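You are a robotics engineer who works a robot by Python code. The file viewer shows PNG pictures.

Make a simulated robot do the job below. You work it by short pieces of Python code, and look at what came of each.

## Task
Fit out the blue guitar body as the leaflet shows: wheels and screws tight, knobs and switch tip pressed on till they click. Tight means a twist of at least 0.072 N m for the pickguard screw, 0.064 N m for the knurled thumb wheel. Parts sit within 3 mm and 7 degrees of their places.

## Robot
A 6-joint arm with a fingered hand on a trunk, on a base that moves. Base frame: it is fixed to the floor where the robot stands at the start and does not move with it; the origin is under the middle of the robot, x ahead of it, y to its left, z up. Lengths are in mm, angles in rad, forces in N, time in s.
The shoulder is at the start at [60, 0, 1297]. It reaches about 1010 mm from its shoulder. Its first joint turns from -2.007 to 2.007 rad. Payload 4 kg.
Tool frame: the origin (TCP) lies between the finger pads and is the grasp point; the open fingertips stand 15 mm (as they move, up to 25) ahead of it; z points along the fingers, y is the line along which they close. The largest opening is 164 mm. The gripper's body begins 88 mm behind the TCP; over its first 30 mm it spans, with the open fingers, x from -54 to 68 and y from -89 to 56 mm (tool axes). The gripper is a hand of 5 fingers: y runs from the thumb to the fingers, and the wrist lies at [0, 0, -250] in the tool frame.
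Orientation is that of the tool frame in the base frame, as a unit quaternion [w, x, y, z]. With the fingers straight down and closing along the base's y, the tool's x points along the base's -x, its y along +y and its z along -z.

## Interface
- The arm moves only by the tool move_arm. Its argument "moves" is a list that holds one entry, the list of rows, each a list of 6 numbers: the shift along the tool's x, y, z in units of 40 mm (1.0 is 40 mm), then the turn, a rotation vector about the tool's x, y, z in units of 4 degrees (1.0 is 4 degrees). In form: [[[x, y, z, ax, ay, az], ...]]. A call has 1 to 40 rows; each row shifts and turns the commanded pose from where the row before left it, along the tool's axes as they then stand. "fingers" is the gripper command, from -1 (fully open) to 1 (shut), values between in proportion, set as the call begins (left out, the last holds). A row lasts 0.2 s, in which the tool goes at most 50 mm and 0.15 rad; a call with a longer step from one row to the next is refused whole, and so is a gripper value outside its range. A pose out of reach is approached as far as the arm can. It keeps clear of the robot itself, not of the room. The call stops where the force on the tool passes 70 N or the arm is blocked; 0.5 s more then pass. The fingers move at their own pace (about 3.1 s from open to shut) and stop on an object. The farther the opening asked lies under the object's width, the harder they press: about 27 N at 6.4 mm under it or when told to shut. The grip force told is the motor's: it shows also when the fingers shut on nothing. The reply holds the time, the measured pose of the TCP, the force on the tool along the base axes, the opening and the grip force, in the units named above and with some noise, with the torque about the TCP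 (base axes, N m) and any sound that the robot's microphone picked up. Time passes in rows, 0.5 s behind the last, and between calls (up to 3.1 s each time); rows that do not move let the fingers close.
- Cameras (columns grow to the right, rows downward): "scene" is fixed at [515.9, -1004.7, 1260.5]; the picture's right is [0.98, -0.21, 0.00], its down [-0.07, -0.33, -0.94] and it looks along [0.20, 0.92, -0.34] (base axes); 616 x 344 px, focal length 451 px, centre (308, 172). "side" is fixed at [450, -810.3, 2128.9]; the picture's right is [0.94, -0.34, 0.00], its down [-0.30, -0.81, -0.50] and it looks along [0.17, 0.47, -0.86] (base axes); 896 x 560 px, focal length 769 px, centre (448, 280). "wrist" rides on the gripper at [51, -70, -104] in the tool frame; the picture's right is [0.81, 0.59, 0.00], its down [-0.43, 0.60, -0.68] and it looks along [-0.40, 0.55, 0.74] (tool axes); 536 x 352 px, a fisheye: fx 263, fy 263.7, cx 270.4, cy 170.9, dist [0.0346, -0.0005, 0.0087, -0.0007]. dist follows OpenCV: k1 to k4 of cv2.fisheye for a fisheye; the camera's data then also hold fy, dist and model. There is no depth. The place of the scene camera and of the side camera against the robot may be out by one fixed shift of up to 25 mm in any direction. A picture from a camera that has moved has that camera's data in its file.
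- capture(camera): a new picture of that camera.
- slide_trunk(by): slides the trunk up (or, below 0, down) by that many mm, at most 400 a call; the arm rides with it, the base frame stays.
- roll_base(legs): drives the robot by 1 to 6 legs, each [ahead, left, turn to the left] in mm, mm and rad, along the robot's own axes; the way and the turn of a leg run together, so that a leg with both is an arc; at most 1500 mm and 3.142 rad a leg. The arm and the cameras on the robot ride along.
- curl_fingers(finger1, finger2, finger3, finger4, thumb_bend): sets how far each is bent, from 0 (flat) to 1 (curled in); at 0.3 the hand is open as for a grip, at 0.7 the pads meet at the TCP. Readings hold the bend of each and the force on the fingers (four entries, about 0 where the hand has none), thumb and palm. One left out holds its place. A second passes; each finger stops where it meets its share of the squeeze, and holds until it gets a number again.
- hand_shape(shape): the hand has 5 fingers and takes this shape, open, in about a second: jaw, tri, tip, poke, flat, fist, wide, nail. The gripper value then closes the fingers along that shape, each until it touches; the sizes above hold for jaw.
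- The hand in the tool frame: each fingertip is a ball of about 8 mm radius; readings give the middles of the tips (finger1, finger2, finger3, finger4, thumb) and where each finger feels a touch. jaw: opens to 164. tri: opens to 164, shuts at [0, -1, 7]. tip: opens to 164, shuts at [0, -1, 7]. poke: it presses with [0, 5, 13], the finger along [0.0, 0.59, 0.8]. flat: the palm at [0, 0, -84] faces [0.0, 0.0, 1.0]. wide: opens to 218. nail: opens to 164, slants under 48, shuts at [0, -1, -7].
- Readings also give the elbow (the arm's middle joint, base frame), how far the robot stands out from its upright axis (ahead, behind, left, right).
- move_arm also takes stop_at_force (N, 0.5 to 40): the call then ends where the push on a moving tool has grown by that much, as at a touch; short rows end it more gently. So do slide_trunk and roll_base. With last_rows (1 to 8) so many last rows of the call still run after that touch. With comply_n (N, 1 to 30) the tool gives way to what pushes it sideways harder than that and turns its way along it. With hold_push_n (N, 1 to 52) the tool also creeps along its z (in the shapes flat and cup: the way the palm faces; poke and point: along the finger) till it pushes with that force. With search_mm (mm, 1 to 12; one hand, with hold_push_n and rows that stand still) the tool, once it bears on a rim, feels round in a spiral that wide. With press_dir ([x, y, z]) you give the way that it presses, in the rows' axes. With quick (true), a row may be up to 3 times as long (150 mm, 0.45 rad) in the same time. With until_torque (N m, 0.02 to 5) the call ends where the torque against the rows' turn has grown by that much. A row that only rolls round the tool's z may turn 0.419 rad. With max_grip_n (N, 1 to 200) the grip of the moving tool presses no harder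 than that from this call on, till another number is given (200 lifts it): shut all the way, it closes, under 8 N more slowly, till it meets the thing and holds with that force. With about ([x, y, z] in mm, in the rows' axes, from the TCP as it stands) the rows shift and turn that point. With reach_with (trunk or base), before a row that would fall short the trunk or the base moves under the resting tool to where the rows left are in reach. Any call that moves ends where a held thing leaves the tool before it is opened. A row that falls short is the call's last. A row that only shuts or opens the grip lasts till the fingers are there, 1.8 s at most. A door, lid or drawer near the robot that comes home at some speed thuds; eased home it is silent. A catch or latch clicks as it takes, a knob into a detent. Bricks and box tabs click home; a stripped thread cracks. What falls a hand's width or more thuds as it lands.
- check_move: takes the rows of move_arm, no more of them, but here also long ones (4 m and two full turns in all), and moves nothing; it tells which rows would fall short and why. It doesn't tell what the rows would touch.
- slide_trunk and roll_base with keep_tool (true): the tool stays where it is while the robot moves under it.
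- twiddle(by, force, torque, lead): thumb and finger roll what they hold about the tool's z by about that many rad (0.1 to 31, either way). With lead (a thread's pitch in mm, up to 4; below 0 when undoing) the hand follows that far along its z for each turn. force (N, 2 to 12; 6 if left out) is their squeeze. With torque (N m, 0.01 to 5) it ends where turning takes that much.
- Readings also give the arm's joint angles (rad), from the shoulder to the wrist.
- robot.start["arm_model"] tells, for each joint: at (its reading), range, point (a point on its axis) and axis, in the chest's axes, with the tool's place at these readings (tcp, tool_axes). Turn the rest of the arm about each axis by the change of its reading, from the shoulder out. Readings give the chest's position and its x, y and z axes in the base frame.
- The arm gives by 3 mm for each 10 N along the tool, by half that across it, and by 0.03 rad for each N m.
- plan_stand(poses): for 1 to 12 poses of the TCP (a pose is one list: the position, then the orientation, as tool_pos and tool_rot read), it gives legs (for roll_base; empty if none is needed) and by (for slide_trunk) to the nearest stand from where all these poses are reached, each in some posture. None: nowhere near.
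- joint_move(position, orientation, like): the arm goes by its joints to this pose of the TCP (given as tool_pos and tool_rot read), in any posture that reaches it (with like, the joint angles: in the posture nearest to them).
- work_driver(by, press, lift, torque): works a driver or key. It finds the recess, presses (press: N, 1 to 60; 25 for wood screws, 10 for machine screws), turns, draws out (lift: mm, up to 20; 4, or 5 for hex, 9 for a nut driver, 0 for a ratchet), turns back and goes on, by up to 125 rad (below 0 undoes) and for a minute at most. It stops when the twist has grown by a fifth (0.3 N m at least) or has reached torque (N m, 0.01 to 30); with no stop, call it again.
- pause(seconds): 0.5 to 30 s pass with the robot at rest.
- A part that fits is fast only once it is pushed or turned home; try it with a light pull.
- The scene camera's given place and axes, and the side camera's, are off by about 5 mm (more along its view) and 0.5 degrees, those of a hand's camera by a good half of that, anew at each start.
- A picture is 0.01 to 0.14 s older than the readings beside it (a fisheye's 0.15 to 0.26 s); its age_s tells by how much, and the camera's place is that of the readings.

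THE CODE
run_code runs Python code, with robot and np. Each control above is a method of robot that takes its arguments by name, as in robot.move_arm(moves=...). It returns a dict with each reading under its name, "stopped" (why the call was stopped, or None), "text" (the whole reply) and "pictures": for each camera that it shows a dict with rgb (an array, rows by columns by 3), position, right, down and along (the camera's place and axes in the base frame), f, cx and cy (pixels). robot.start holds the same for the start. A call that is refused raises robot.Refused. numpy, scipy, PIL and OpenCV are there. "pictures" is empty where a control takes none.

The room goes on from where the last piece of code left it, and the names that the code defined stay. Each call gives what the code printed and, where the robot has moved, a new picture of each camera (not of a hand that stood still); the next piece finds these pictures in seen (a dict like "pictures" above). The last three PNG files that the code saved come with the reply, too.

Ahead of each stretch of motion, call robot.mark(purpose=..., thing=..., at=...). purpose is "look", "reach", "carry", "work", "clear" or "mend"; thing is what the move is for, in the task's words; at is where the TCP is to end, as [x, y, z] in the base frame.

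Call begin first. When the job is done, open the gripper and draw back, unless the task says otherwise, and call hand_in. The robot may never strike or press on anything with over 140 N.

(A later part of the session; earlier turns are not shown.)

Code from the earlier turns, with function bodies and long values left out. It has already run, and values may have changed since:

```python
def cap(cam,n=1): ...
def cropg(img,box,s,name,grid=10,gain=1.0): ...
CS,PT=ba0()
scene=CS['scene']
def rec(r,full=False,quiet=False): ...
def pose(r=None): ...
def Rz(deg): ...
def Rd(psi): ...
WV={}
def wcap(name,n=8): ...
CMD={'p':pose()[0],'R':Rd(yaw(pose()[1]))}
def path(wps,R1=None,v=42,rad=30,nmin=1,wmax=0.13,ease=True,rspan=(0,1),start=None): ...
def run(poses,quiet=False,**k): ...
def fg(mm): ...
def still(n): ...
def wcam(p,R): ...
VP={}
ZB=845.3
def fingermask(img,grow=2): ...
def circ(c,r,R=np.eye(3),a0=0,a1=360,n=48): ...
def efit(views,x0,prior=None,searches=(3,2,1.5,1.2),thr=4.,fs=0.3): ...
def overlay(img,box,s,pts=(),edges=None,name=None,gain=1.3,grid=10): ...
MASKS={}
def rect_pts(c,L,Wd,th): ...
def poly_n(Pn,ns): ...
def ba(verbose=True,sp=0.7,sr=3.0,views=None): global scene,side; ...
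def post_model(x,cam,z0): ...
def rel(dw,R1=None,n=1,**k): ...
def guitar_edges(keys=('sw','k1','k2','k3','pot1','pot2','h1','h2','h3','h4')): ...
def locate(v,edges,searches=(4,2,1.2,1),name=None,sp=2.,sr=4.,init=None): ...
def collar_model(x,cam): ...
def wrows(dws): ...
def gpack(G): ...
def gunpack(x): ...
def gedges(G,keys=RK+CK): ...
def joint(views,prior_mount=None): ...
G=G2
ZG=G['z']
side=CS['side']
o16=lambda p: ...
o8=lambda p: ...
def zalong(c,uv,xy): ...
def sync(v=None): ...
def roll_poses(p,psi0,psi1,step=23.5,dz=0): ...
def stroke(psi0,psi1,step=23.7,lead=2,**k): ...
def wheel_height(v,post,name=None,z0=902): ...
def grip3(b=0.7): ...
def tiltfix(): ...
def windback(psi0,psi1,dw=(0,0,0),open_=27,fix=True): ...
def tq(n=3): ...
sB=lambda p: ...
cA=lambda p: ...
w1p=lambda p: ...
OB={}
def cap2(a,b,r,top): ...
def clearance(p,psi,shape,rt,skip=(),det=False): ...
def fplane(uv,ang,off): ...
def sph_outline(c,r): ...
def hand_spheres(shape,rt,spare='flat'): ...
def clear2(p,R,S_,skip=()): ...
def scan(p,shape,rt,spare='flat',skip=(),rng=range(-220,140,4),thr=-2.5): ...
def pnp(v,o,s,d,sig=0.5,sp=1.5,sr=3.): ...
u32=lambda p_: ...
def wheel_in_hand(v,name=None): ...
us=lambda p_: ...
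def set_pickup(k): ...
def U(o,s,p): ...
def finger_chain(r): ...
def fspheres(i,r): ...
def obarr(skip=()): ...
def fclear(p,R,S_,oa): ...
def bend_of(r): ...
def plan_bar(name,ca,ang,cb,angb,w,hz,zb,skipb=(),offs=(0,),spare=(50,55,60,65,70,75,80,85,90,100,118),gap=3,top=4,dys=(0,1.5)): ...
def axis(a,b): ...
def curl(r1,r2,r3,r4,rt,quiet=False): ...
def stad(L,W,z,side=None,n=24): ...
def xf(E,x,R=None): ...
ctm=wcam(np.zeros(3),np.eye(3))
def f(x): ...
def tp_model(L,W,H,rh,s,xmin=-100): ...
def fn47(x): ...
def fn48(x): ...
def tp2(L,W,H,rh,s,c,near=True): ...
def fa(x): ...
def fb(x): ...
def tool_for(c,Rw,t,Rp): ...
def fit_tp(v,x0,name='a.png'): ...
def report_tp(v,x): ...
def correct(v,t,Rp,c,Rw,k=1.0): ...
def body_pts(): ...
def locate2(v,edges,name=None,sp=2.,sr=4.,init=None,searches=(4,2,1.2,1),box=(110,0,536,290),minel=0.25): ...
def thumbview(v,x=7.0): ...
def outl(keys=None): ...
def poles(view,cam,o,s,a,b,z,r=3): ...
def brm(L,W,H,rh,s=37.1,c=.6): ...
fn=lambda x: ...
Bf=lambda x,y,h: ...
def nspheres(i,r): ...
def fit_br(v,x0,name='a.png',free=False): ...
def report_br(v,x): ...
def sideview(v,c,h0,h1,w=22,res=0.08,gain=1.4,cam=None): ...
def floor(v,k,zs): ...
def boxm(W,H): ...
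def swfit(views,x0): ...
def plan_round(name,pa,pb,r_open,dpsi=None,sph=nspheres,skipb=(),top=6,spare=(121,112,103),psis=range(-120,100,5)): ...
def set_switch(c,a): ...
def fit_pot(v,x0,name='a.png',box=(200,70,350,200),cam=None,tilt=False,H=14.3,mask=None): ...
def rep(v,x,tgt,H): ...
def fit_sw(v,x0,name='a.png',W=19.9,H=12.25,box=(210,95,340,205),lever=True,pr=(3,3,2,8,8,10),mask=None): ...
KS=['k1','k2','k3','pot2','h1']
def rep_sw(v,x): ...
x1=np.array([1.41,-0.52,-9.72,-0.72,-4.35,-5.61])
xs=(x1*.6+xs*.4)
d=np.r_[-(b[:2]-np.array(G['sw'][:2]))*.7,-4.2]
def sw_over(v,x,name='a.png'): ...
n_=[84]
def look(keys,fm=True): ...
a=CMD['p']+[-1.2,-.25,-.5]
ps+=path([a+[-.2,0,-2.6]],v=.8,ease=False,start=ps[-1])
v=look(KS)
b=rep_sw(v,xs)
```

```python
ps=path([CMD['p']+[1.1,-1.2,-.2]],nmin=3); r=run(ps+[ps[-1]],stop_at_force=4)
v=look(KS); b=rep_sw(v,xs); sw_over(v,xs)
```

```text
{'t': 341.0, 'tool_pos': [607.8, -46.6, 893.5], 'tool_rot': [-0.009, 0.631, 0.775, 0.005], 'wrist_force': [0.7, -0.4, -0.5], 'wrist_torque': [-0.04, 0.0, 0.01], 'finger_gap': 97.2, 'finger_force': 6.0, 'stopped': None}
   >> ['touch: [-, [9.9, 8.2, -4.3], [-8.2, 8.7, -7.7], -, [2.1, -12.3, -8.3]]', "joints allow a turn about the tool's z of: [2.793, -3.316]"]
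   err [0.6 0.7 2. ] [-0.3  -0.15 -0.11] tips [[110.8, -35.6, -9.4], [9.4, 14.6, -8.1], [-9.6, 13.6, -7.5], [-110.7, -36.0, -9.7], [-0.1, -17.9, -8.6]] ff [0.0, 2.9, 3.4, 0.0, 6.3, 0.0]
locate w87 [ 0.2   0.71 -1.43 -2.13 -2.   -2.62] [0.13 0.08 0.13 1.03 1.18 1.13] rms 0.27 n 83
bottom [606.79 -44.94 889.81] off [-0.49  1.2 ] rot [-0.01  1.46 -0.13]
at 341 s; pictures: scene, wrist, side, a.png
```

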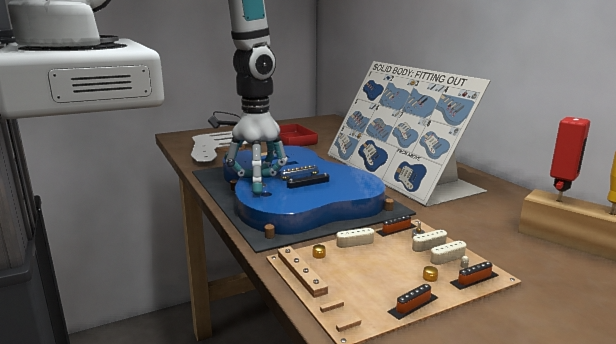

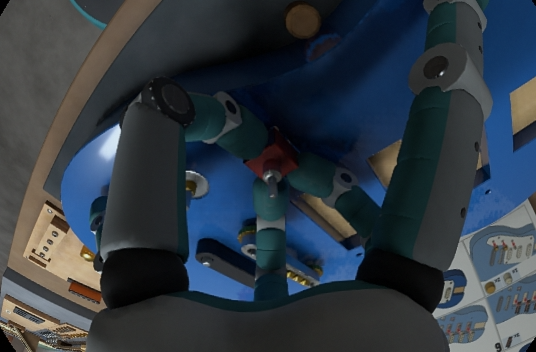

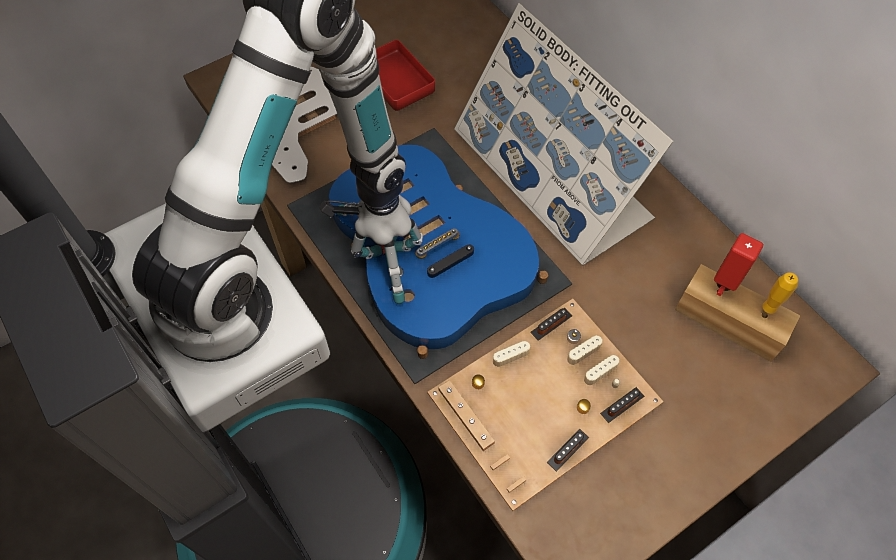

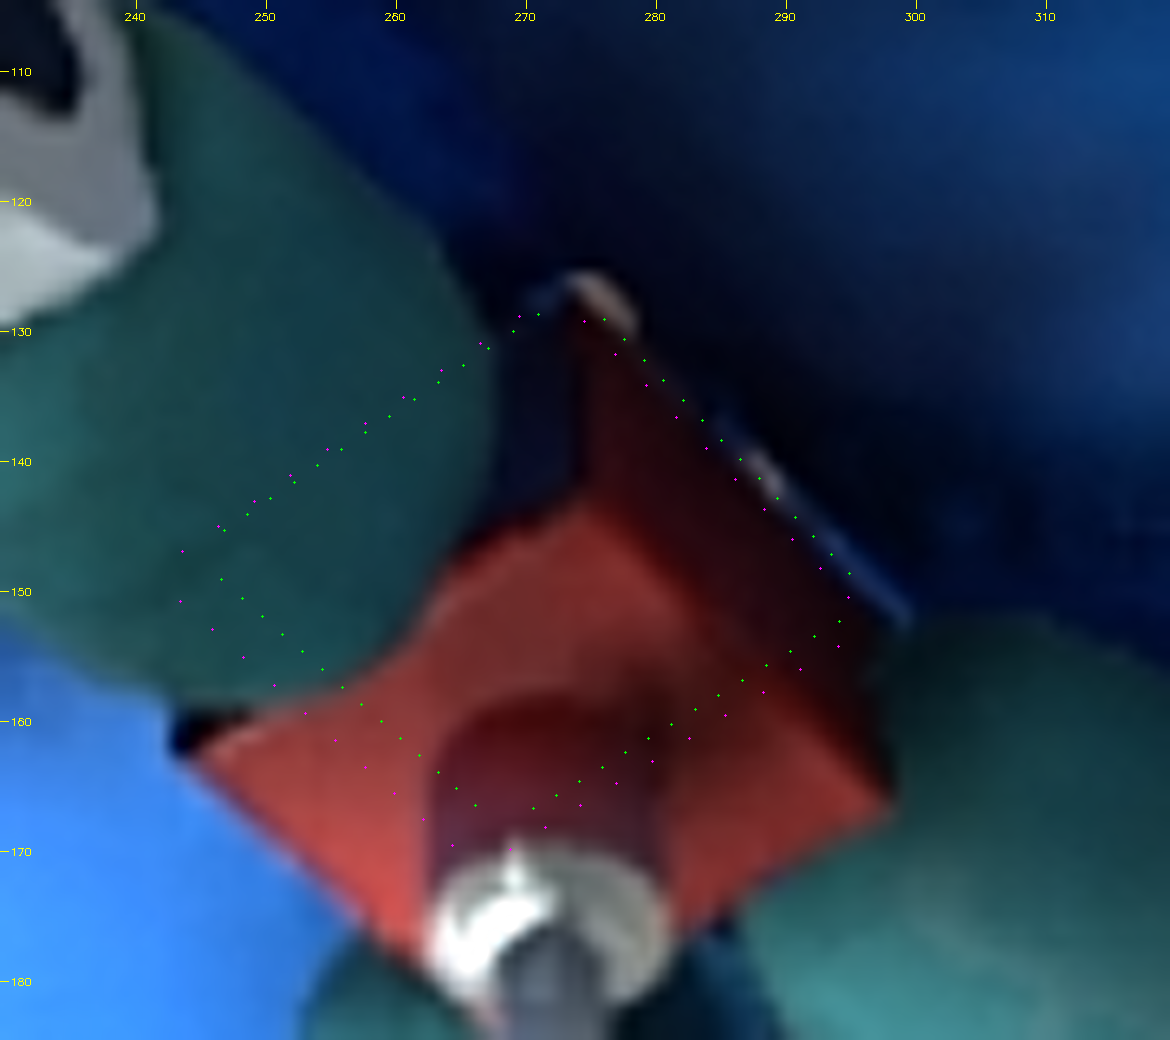

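```python
ps=path([CMD['p']+[0.1,-.5,-2.0]],v=.7,ease=False); r=run(ps+[ps[-1]],stop_at_force=3.5)
v=look(KS); b=rep_sw(v,xs); sw_over(v,xs); print(VP[v][0])
```

```text
{'t': 342.4, 'tool_pos': [607.5, -47.3, 891.0], 'tool_rot': [-0.009, 0.631, 0.775, 0.005], 'wrist_force': [0.2, -0.2, 0.5], 'wrist_torque': [-0.01, 0.01, 0.0], 'finger_gap': 97.2, 'finger_force': 6.5, 'stopped': "stopped in row 4: the force on the tool changed by as much as was asked; the commanded pose now lies on the row's line, as far along as the tool got"}
   >> ['touch: [-, [10.4, 8.0, -5.4], [-8.0, 8.1, -8.5], -, [0.3, -11.8, -7.3]]', "joints allow a turn about the tool's z of: [2.793, -3.316]", "stopped in row 4: the force on the tool changed by as much as was asked; the commanded pose now lies on the row's line, as far along as the tool got"]
   err [0. 0. 0.] [-0.3  -0.15 -0.11] tips [[110.8, -35.6, -9.4], [9.4, 14.2, -8.2], [-9.6, 13.6, -7.5], [-110.7, -36.0, -9.7], [0.2, -17.2, -9.0]] ff [0.1, 3.1, 3.4, 0.0, 6.4, 0.0]
locate w88 [ 1.36  1.01 -0.21 -1.32 -2.72 -1.81] [0.13 0.09 0.13 1.   1.11 1.15] rms 0.26 n 83
bottom [607.65 -45.34 888.53] off [0.37 0.79] rot [ 0.04  1.42 -0.08]
[608.86 -46.29 890.79]
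at 342 s; pictures: scene, wrist, side, a.png
```

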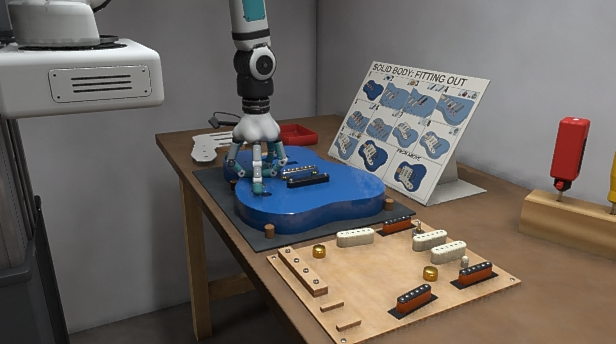

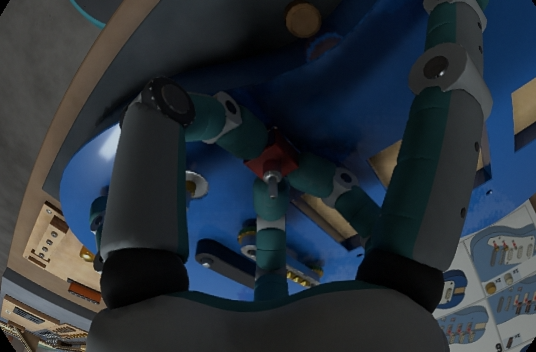

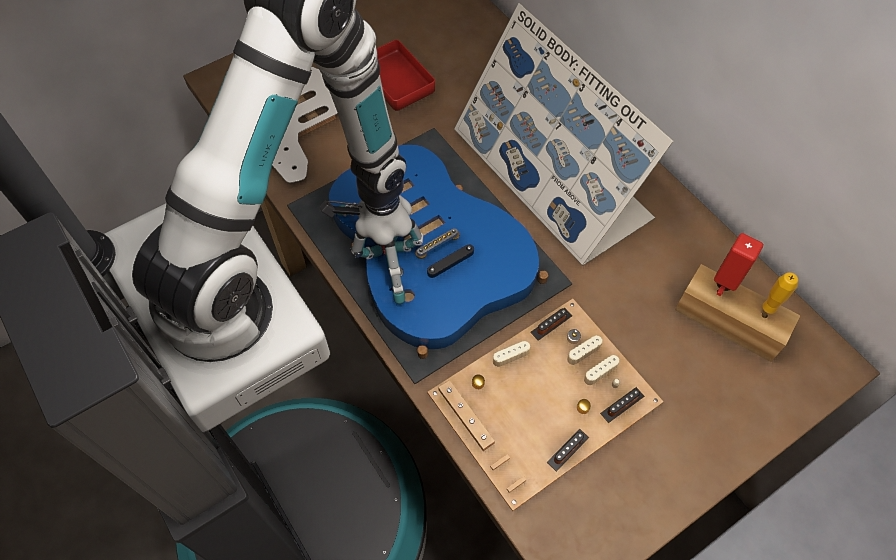

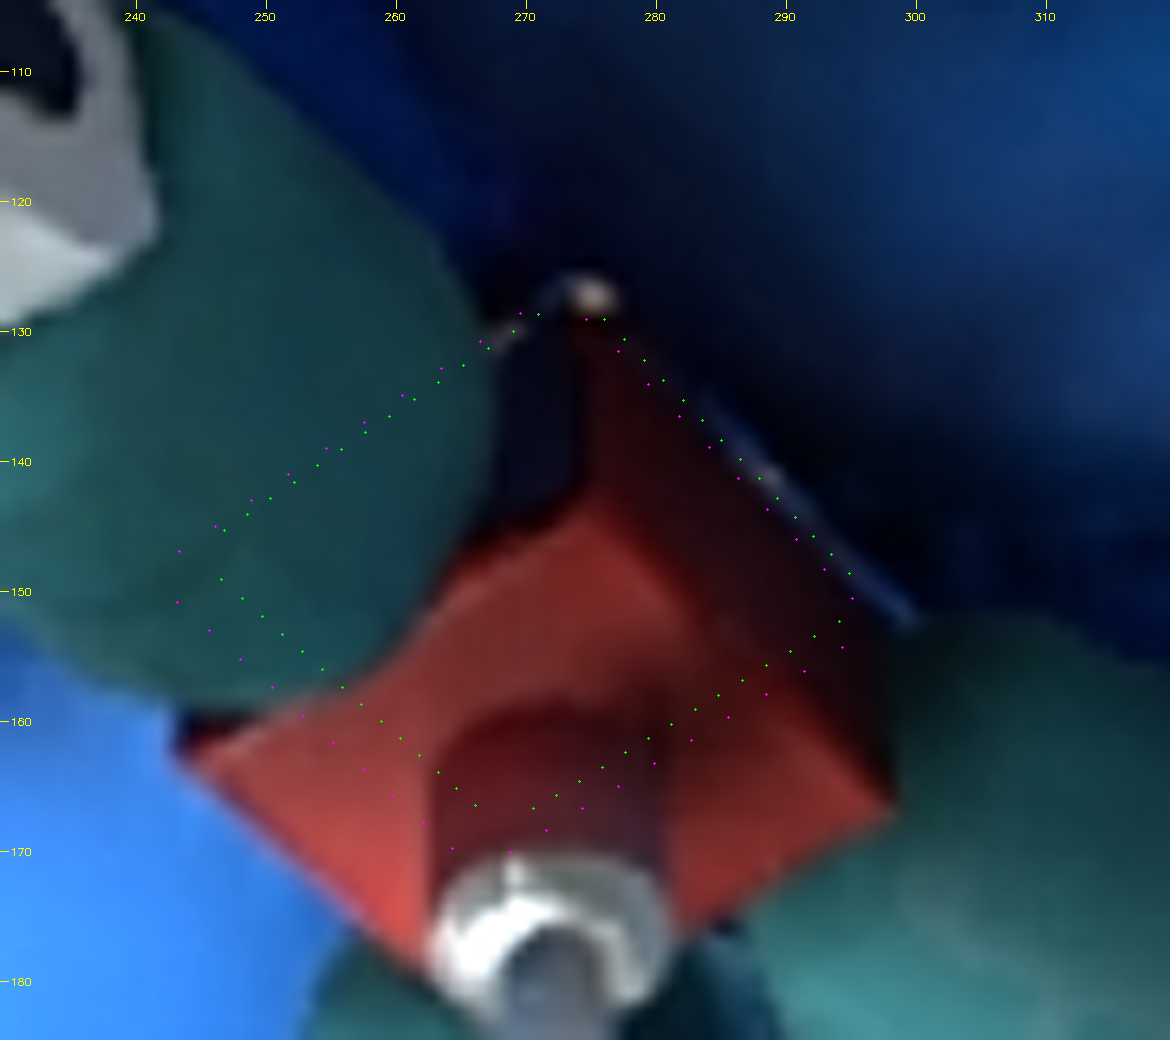

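```python
robot.mark(purpose='clear',thing='red switch',at=[608,-46,925])
ps=still(1)+path([CMD['p']+[0,0,1.5]],nmin=2); r=run(ps,fingers=fg(30))
v=look(KS); overlay(WV[v]['f32'],(230,105,320,195),11,[CS[v].proj(gedges(G,['sw'])[0])],name='a.png',gain=2.6)
```

```text
{'t': 344.1, 'tool_pos': [608.0, -47.8, 893.1], 'tool_rot': [-0.009, 0.631, 0.775, 0.005], 'wrist_force': [-0.2, -0.2, 0.1], 'wrist_torque': [-0.01, 0.03, 0.01], 'finger_gap': 30.3, 'finger_force': 0.0, 'stopped': None}
   >> ["joints allow a turn about the tool's z of: [2.793, -3.316]"]
   err [ 0.5 -0.5  0.6] [-0.3  -0.15 -0.11] tips [[113.1, -36.5, -11.3], [13.3, 18.7, -8.1], [-13.3, 18.6, -8.4], [-112.8, -36.0, -11.1], [0.0, -22.9, -7.0]] ff [0.1, 0.0, 0.0, 0.1, 0.0, 0.0]
locate w89 [ 1.56  0.2  -1.22  3.62 -1.9   2.37] [0.14 0.09 0.15 1.06 1.2  1.12] rms 0.33 n 80
at 344 s; pictures: scene, wrist, side, a.png
```

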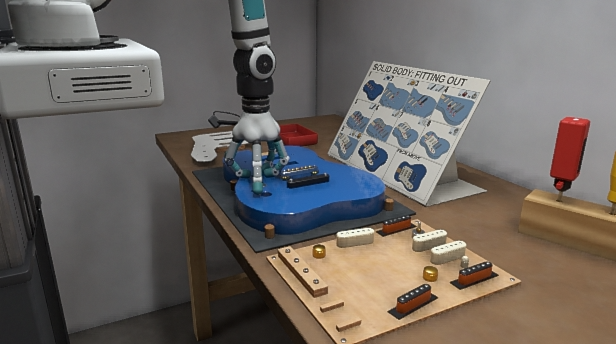

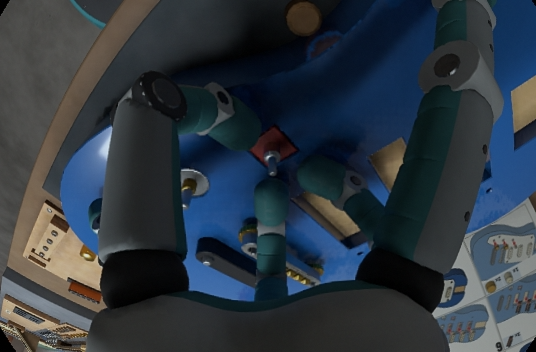

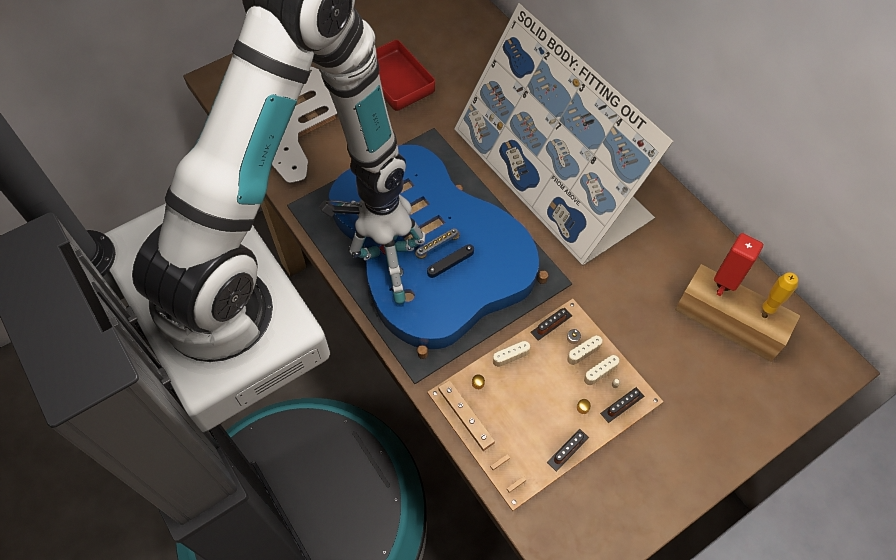

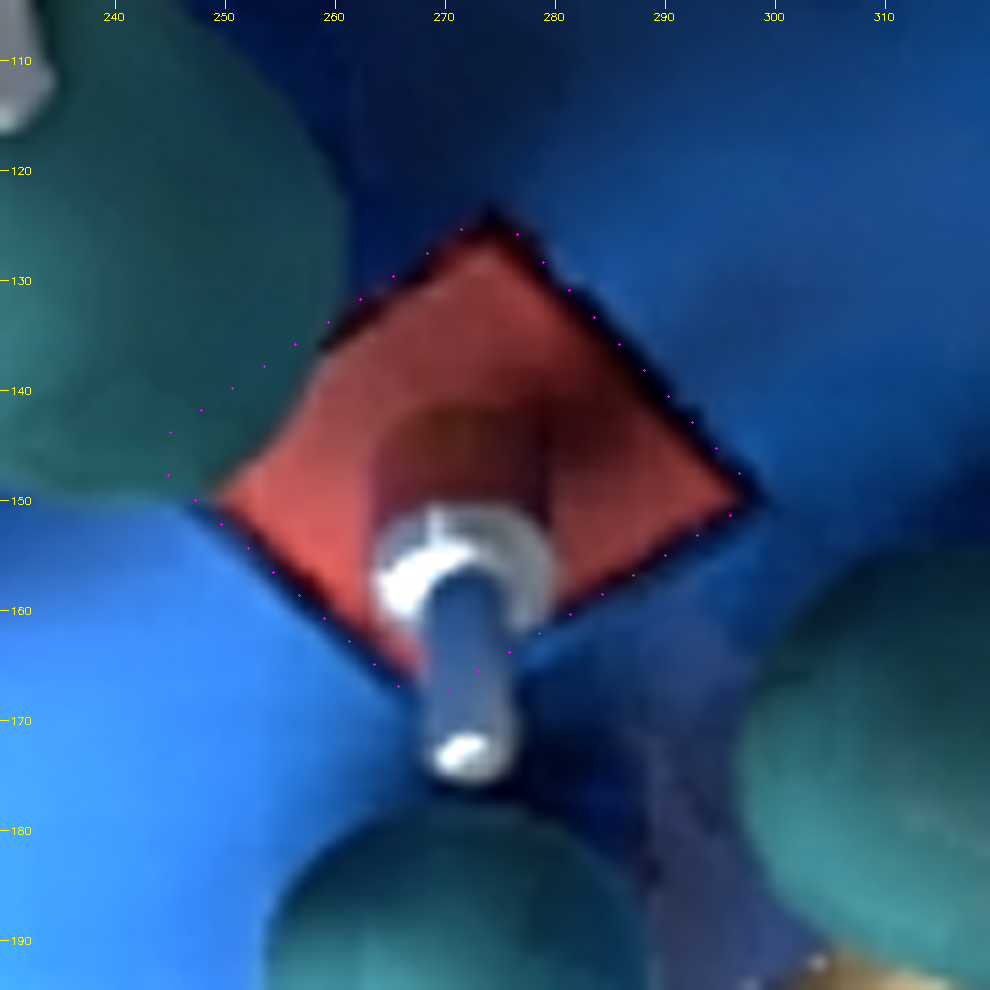

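```python
OB.pop('switch'); OB['swp']=[cap2(G['sw'],G['sw'],4.6,899.5),cap2(G['sw'],G['sw'],2.5,913)]
OB['body']=[(a,b,r,890.1) for a,b,r,t in OB['body']]
S1=cap('side',12); overlay(S1['f32'],(440,230,660,430),5,[side.proj(outl()),side.proj(np.vstack([circ([*a,890.1],r,n=60)[0] for a_,b_,r,t in OB['body'] for a in (a_,b_)]))],name='a.png',gain=1.1)
plan_round('potF',np.r_[PT['potF'][:2],ZB+12+7],np.r_[G['pot2'][:2],ZG+9.5+7],23.5,sph=fspheres,psis=range(-120,105,8),spare=(120,112,104))
```

```text
-120 (-14.1, 'cover2') (16.6, 'tailp')
-112 (-14.1, 'cover2') (3.1, 'swp')
-104 (-13.0, 'cover2') (-7.6, 'swp')
-96 (-12.2, 'cover2') (6.3, 'swp')
-88 (-10.0, 'cover2') (14.6, 'tailp')
-80 (-9.9, 'body') (17.1, 'tailp')
-72 (-5.2, 'body') (20.3, 'tailp')
-64 (-0.4, 'cover2') (17.9, 'pot1p')
-56 (-5.6, 'tip') (13.6, 'pot1p')
-48 (-3.2, 'cover2') (10.0, 'pot1p')
-40 (-7.0, 'cover2') (7.3, 'pot1p')
-32 (-9.5, 'cover2') (6.4, 'pot1p')
-24 (-11.9, 'cover2') (7.3, 'pot1p')
-16 (-12.5, 'cover2') (10.0, 'pot1p')
-8 (-14.1, 'cover2') (13.7, 'pot1p')
0 (-14.1, 'cover2') (17.9, 'pot1p')
8 (-14.1, 'cover2') (17.9, 'pot1p')
16 (-14.1, 'cover2') (13.6, 'pot1p')
24 (-14.1, 'cover2') (9.7, 'tailp')
32 (-14.1, 'cover2') (-3.5, 'tailp')
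40 (-13.0, 'cover2') (-4.5, 'tailp')
48 (-12.2, 'cover2') (-1.2, 'tailp')
56 (-10.0, 'cover2') (-4.2, 'bridgep')
64 (-7.9, 'cover2') (-13.9, 'bridgep')
72 (-4.4, 'cover2') (-7.4, 'bridgep')
80 (-0.4, 'cover2') (2.8, 'bridgep')
88 (-5.6, 'tip') (12.6, 'bridgep')
96 (-3.2, 'cover2') (16.6, 'tailp')
104 (-7.0, 'cover2') (3.1, 'swp')
at 344 s; pictures: a.png
```

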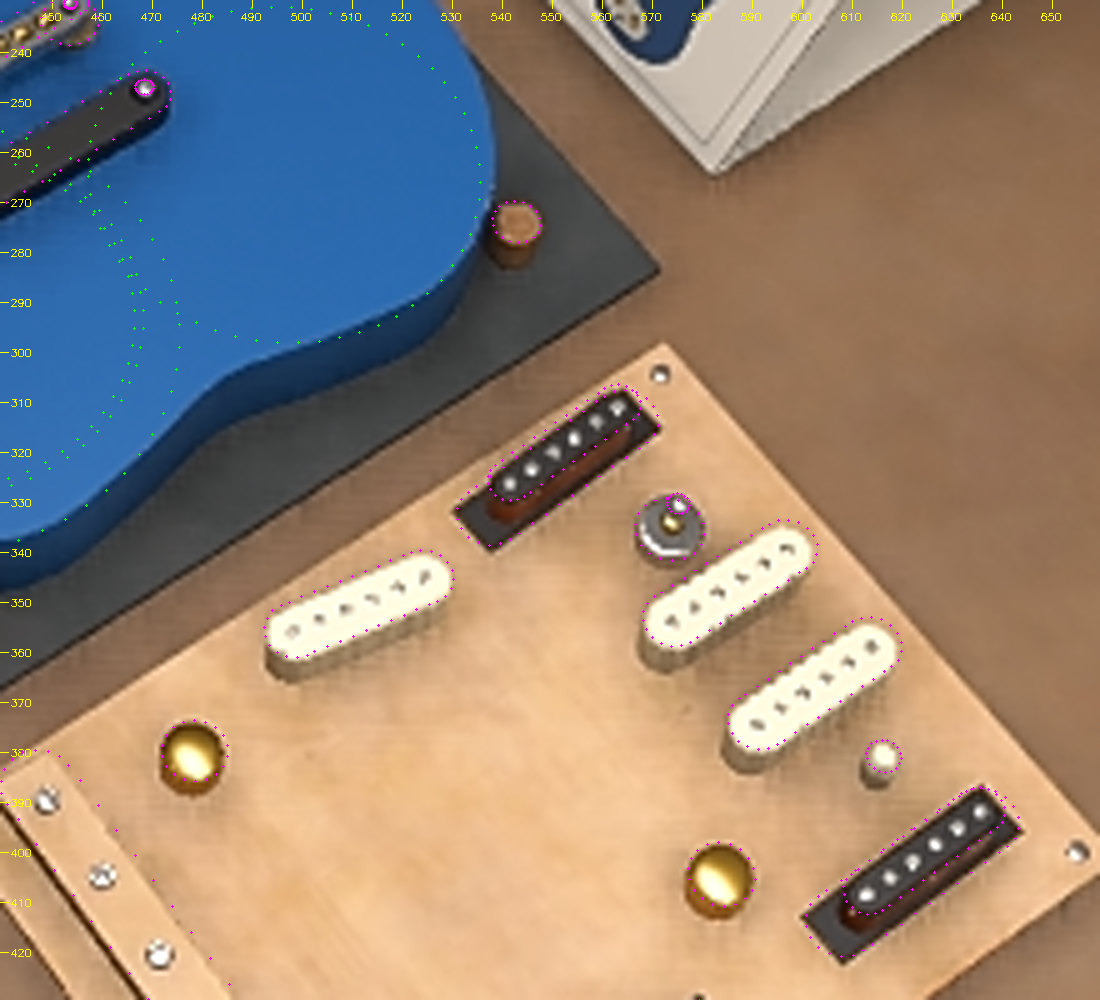

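```python
p0=CMD['p'].copy(); tg=np.r_[PT['potF'][:2],899]
r=run(path([p0+[0,0,30],p0+[12,-14,52]],Rd(-74),v=20,rad=15),quiet=True)
r=rec(robot.hand_shape(shape='jaw'),quiet=True)
robot.mark(purpose='reach',thing='pot',at=[tg[0],tg[1],880.5])
ps=path([[tg[0]-25,tg[1]+25,945],tg+[0,0,8],tg],Rd(-22),v=30,rad=35,rspan=(0,.8))
r=run(ps+[ps[-1]],fingers=fg(22))
wcap('w90'); n_[0]=90; x=fit_pot('w90',[*PT['potF'][:2],ZB+14.3,11.9,0,0],box=(200,60,350,190))
```

```text
{'t': 350.5, 'tool_pos': [871.5, -320.6, 901.8], 'tool_rot': [0.001, 0.192, 0.981, 0.001], 'wrist_force': [-0.5, -0.2, -0.8], 'wrist_torque': [-0.02, 0.0, -0.01], 'finger_gap': 21.6, 'finger_force': 0.1, 'stopped': None}
   >> ["joints allow a turn about the tool's z of: [4.189, -1.571]"]
   err [-1.64  1.23  2.8 ] [ 0.09 -0.13 -0.15] tips [[18.6, -5.8, 5.6], [10.6, 15.0, 5.9], [-10.4, 14.7, 6.8], [-18.5, -7.2, 6.6], [-0.3, -18.5, 7.0]] ff [0.0, 0.0, 0.1, 0.0, 0.1, 0.0]
pot [ 874.36 -319.37  859.59   11.6     0.      0.  ] [0.09 0.1  0.1  0.06 0.05 0.05] 0.30392529684932357 31
at 351 s; pictures: scene, wrist, side, a.png
```

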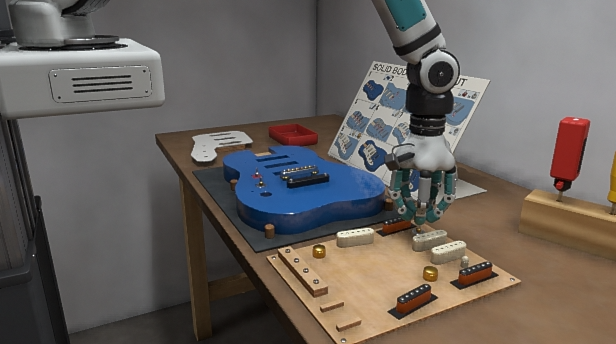

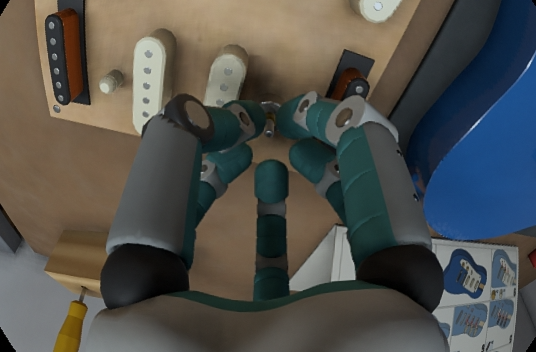

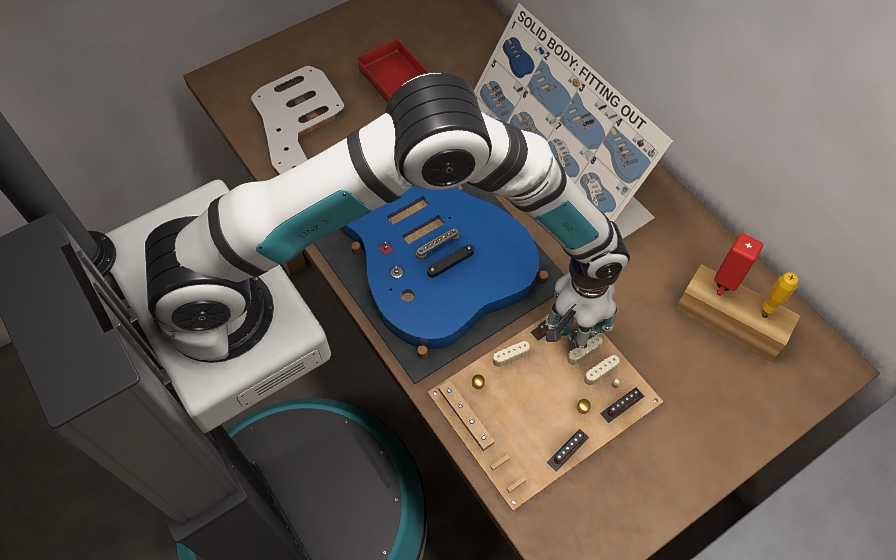

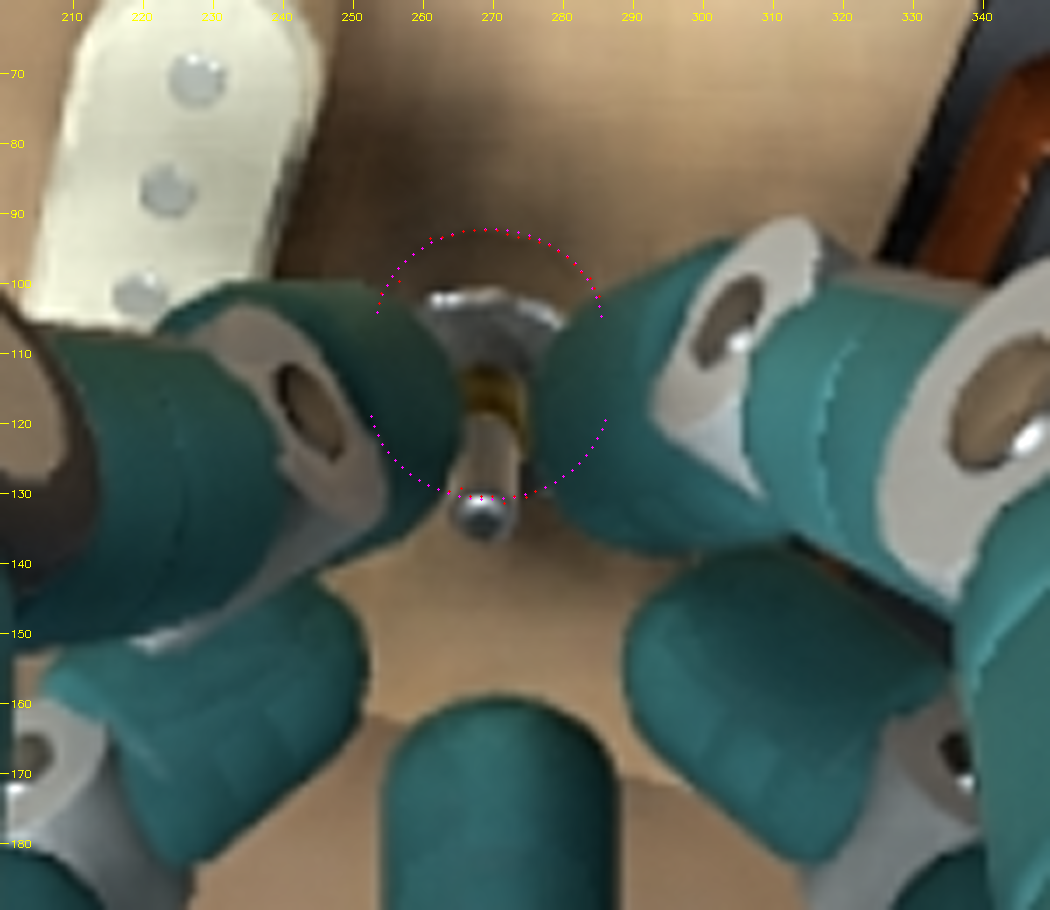

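```python
c=wcam(*WV['w90']['pose']); o=(200,60)
print(c.onz(U(o,7,(482,515)),879.5),c.onz(U(o,7,(199,78)),868.2),PT['c21'])
a=np.array([873.6,-321.2,0]); ps=path([[a[0],a[1],890],[a[0],a[1],880.0]],v=5,rad=3); r=run(ps+[ps[-1]],stop_at_force=3,fingers=fg(15))
wcap('w91'); n_[0]=91; c=wcam(*WV['w91']['pose'])
overlay(WV['w91']['f32'],(220,90,330,190),10,[c.proj(np.array([[*pose()[0][:2],z] for z in (859.6,866,879.5)]))],name='a.png',gain=1.5)
```

```text
[ 873.93 -320.31  879.5 ] [ 855.56 -358.3   868.2 ] [ 855.77 -358.26  868.16]
{'t': 352.3, 'tool_pos': [872.1, -320.5, 881.1], 'tool_rot': [0.001, 0.192, 0.981, 0.001], 'wrist_force': [1.1, 1.1, 0.2], 'wrist_torque': [0.04, 0.0, -0.04], 'finger_gap': 14.9, 'finger_force': 0.1, 'stopped': None}
   >> ["joints allow a turn about the tool's z of: [4.189, -1.745]"]
   err [-1.5  0.7  1.1] [ 0.09 -0.13 -0.15] tips [[14.3, -5.3, 6.1], [9.3, 11.6, 5.6], [-8.8, 11.7, 6.0], [-14.8, -3.9, 6.8], [-0.1, -15.6, 7.5]] ff [0.0, 0.0, 0.0, 0.1, 0.1, 0.0]
at 352 s; pictures: scene, wrist, side, a.png
```

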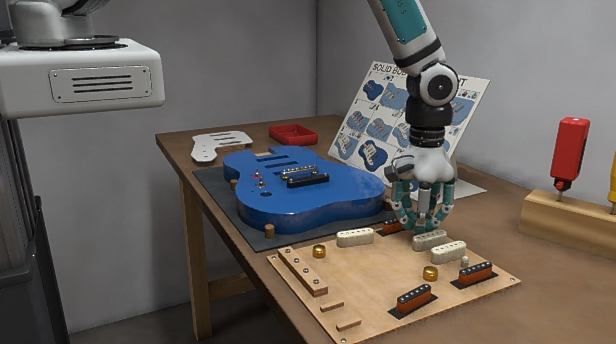

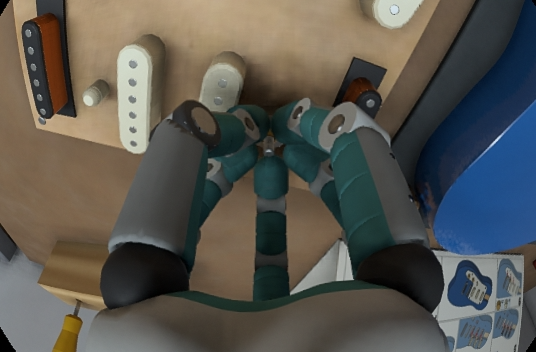

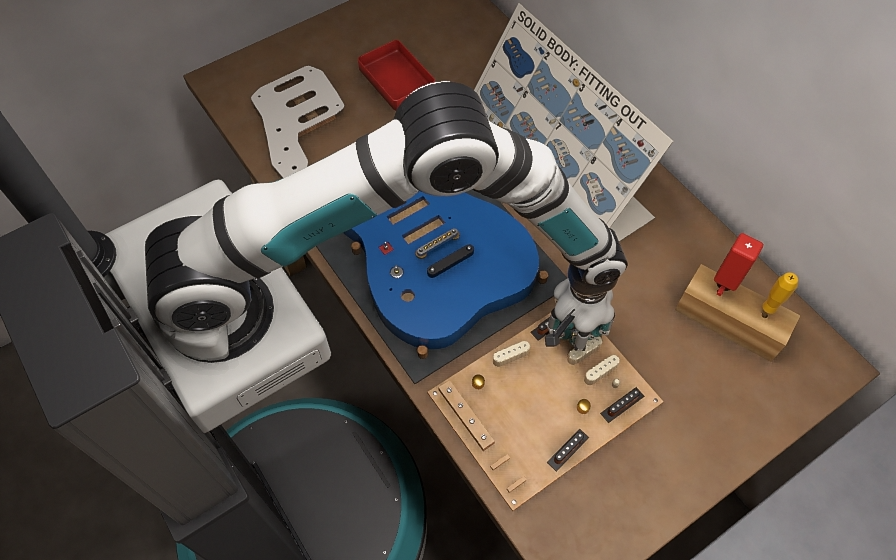

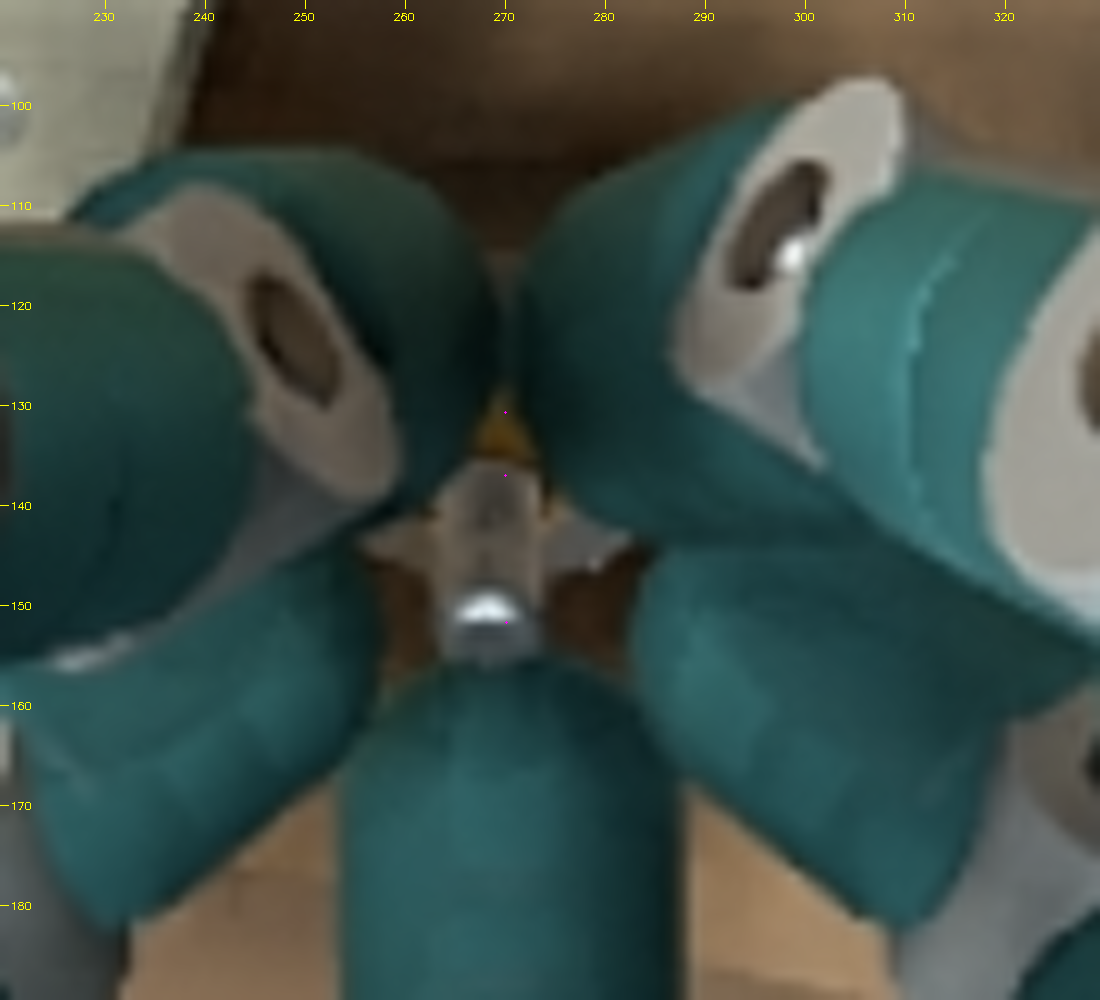

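```python
a=CMD['p']+[.2,-.4,-.8]
r=run(path([a],nmin=2)+[(a,CMD['R'])]*2,fingers=1,max_grip_n=9)
robot.mark(purpose='carry',thing='pot',at=[G['pot2'][0],G['pot2'][1],912])
r=run(path([CMD['p']+[0,0,34]],v=10))
wcap('w92'); n_[0]=92; cropg(WV['w92']['f32'],(220,90,330,190),10,'a.png',gain=1.8)
C1=cap('scene',16); p,R=pose()
def pot_pts(c,R=np.eye(3)):
    return np.vstack([circ([0,0,z],r_,n=n)[0] for z,r_,n in ((0,11.9,24),(-14.3,11.9,24),(6,4,8))])@R.T+c
overlay(C1['f32'],(395,185,445,230),20,[scene.proj(pot_pts(p+[0,0,-21]))],name='b.png',gain=1.5)
```

```text
{'t': 353.7, 'tool_pos': [872.2, -321.5, 880.1], 'tool_rot': [0.001, 0.192, 0.981, 0.001], 'wrist_force': [-0.2, 0.4, 0.4], 'wrist_torque': [0.02, 0.0, 0.02], 'finger_gap': 0.0, 'finger_force': 6.3, 'stopped': None}
   >> ['mean force: [-0.02, 0.19, 0.11]', 'touch: [[2.9, -0.9, 8.2], [2.3, 2.9, 8.2], [-2.0, 4.1, 9.1], [-2.8, 0.1, 8.4], [0.1, -1.8, 7.8]]', "joints allow a turn about the tool's z of: [4.189, -1.571]"]
   err [-1.6  0.1  0.9] [ 0.09 -0.13 -0.15] tips [[7.8, -2.1, 8.1], [5.1, 8.5, 8.2], [-4.8, 7.7, 8.7], [-7.8, -2.1, 8.8], [0.9, -6.3, 7.5]] ff [7.5, 8.1, 8.3, 5.9, 11.4, 0.0]
{'t': 355.2, 'tool_pos': [874.0, -322.2, 913.7], 'tool_rot': [0.001, 0.192, 0.981, 0.001], 'wrist_force': [-0.2, -0.1, -0.3], 'wrist_torque': [-0.02, -0.01, -0.01], 'finger_gap': 0.0, 'finger_force': 6.3, 'stopped': None}
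   >> ['touch: [[2.8, -1.0, 7.7], [2.2, 3.2, 8.2], [-0.9, 4.3, 9.1], [-3.3, -0.7, 7.4], [-0.4, -2.0, 8.0]]', "joints allow a turn about the tool's z of: [4.189, -1.571]"]
   err [ 0.2 -0.6  0.5] [ 0.09 -0.13 -0.15] tips [[7.8, -2.1, 8.1], [5.1, 8.5, 8.2], [-4.8, 7.7, 8.7], [-7.8, -2.1, 8.8], [0.9, -6.3, 7.5]] ff [7.4, 8.5, 8.4, 5.5, 11.2, 0.1]
at 355 s; pictures: scene, wrist, side, a.png, b.png
```

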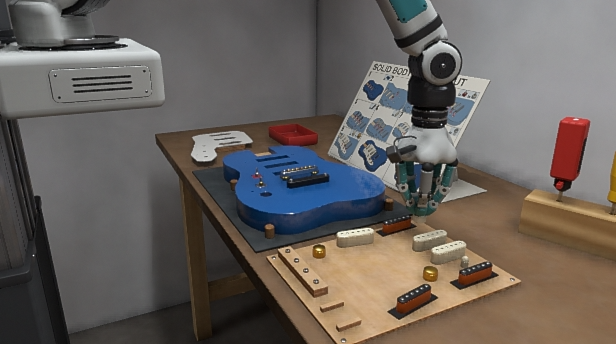

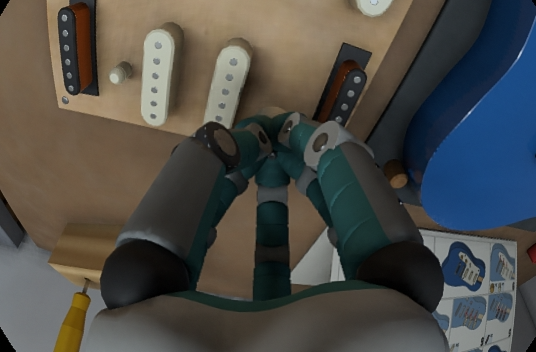

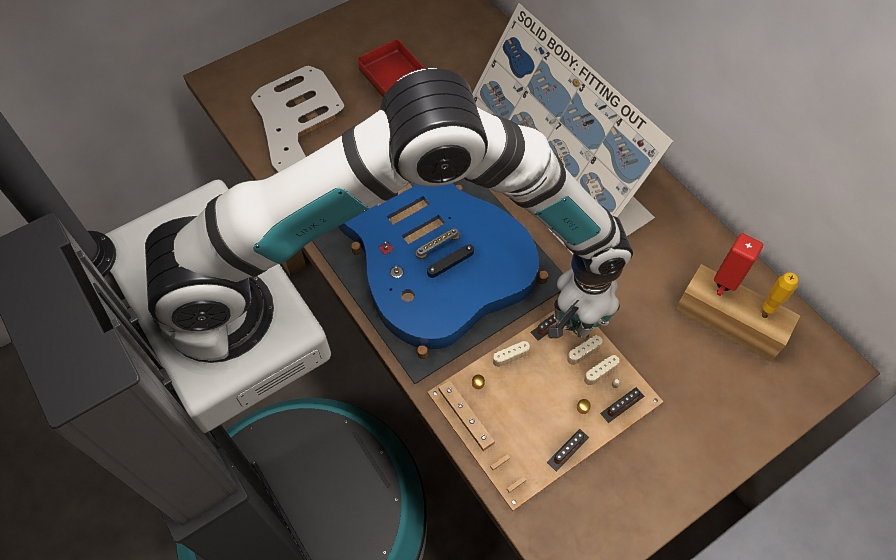

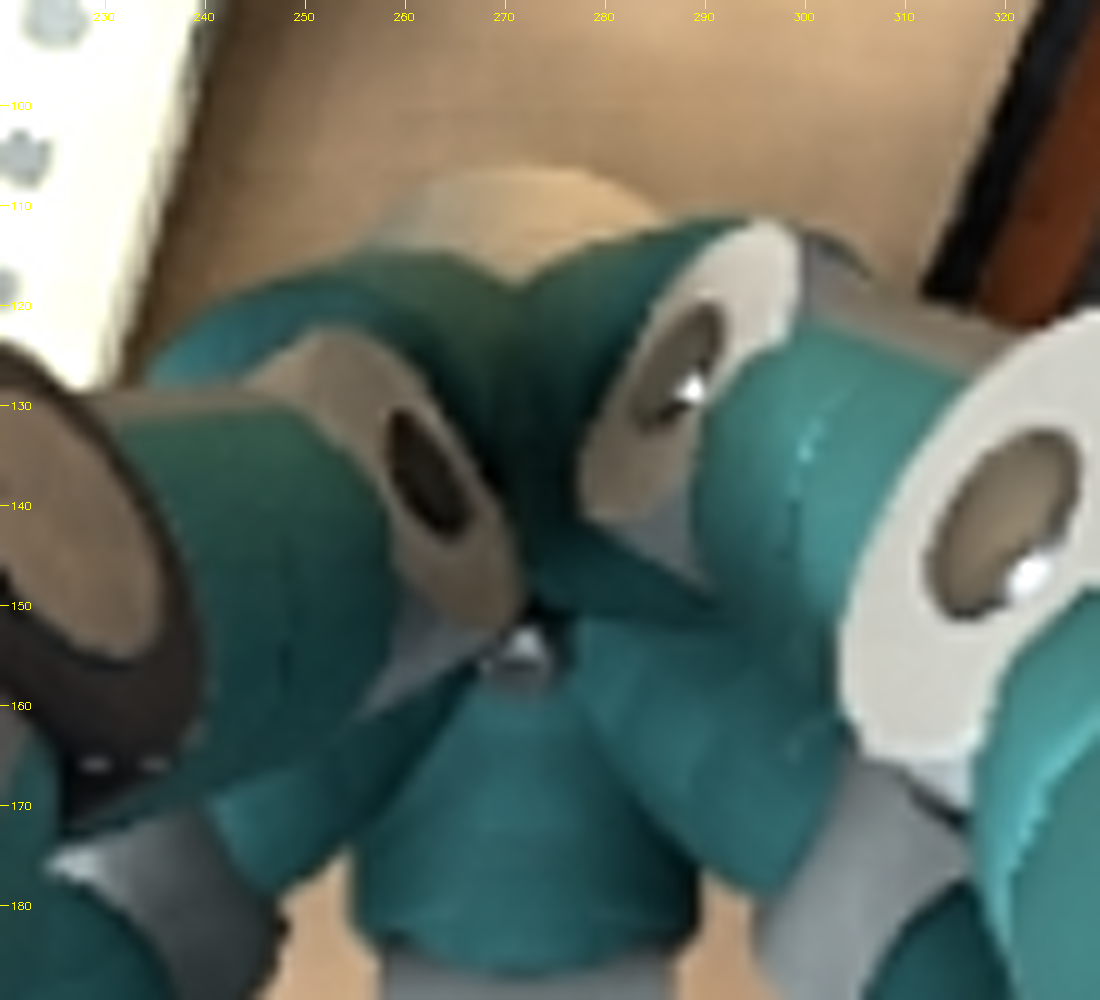

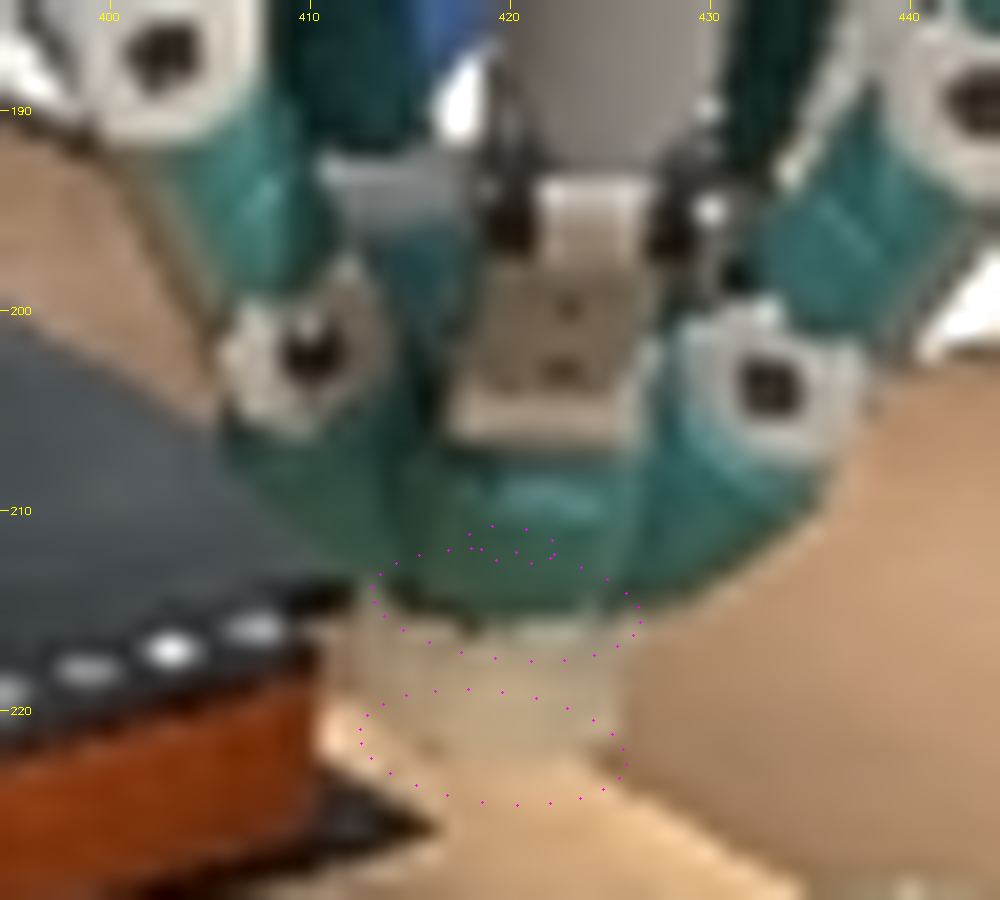

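```python
def fit_arc(v,x0,z=34.5,r_=11.7,name='a.png'):
    img=WV[v]['f32']; m=fingermask(img,2); az=np.degrees(np.arctan2(ctm.c[1],ctm.c[0]))
    fn=lambda x:(ctm,)+circ([x[0],x[1],z],r_,a0=az-55,a1=az+55,n=30)
    x,sd,D,rms=efit([(np.clip(img*1.5,0,300),m,fn)],np.array(x0,float),searches=(4,2,1.2),thr=3); print('arc',x,sd,rms,D[0][1].sum())
    if name: overlay(img,(220,80,330,180),10,[ctm.proj(fn(x)[1])],D[0],name=name,gain=2)
    return x
xa=fit_arc('w92',[1.5,-1],name='b.png'); print(ctm.onz((271.7,155),0.6))
Rt=Rd(-40); tg=np.r_[G['pot2'][:2],ZG+34.8+7]-Rt@np.r_[xa,0]
p0=CMD['p'].copy(); ps=path([[p0[0]-10,p0[1]+5,955],[tg[0]+12,tg[1]-8,957],tg+[0,0,5],tg],Rt,v=36,rad=35,rspan=(.1,.8))
r=run(ps+[ps[-1]])
n_[0]+=1; v='w%d'%n_[0]; wcap(v,12); cropg(WV[v]['f32'],(0,0,536,352),2,'c.png',grid=20,gain=1.5); xa=fit_arc(v,xa)
```

```text
arc [ 2.25 -0.77] [0.11 0.09] 0.3738250070208951 26
[-0.16  1.19  0.6 ]
{'t': 358.7, 'tool_pos': [616.9, -155.5, 930.4], 'tool_rot': [0.003, 0.341, 0.94, 0.0], 'wrist_force': [0.1, -0.1, -0.1], 'wrist_torque': [-0.03, 0.02, 0.0], 'finger_gap': 0.0, 'finger_force': 6.2, 'stopped': None}
   >> ['touch: [[3.0, -0.1, 7.8], [2.2, 3.6, 7.7], [-1.4, 4.0, 9.0], [-2.8, -0.1, 7.5], [-0.2, -2.4, 8.1]]', "joints allow a turn about the tool's z of: [3.491, -2.443]"]
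   err [ 1.44  1.22 -1.51] [-0.12 -0.32  0.12] tips [[7.2, -1.3, 7.6], [5.1, 8.5, 8.2], [-3.3, 9.3, 8.3], [-7.8, -2.1, 8.8], [0.4, -6.8, 7.4]] ff [6.3, 9.8, 8.5, 5.2, 11.6, 0.0]
arc [ 4.43 -2.12] [0.1  0.11] 0.4489861262668958 21
at 359 s; pictures: scene, wrist, side, b.png, c.png, a.png
```

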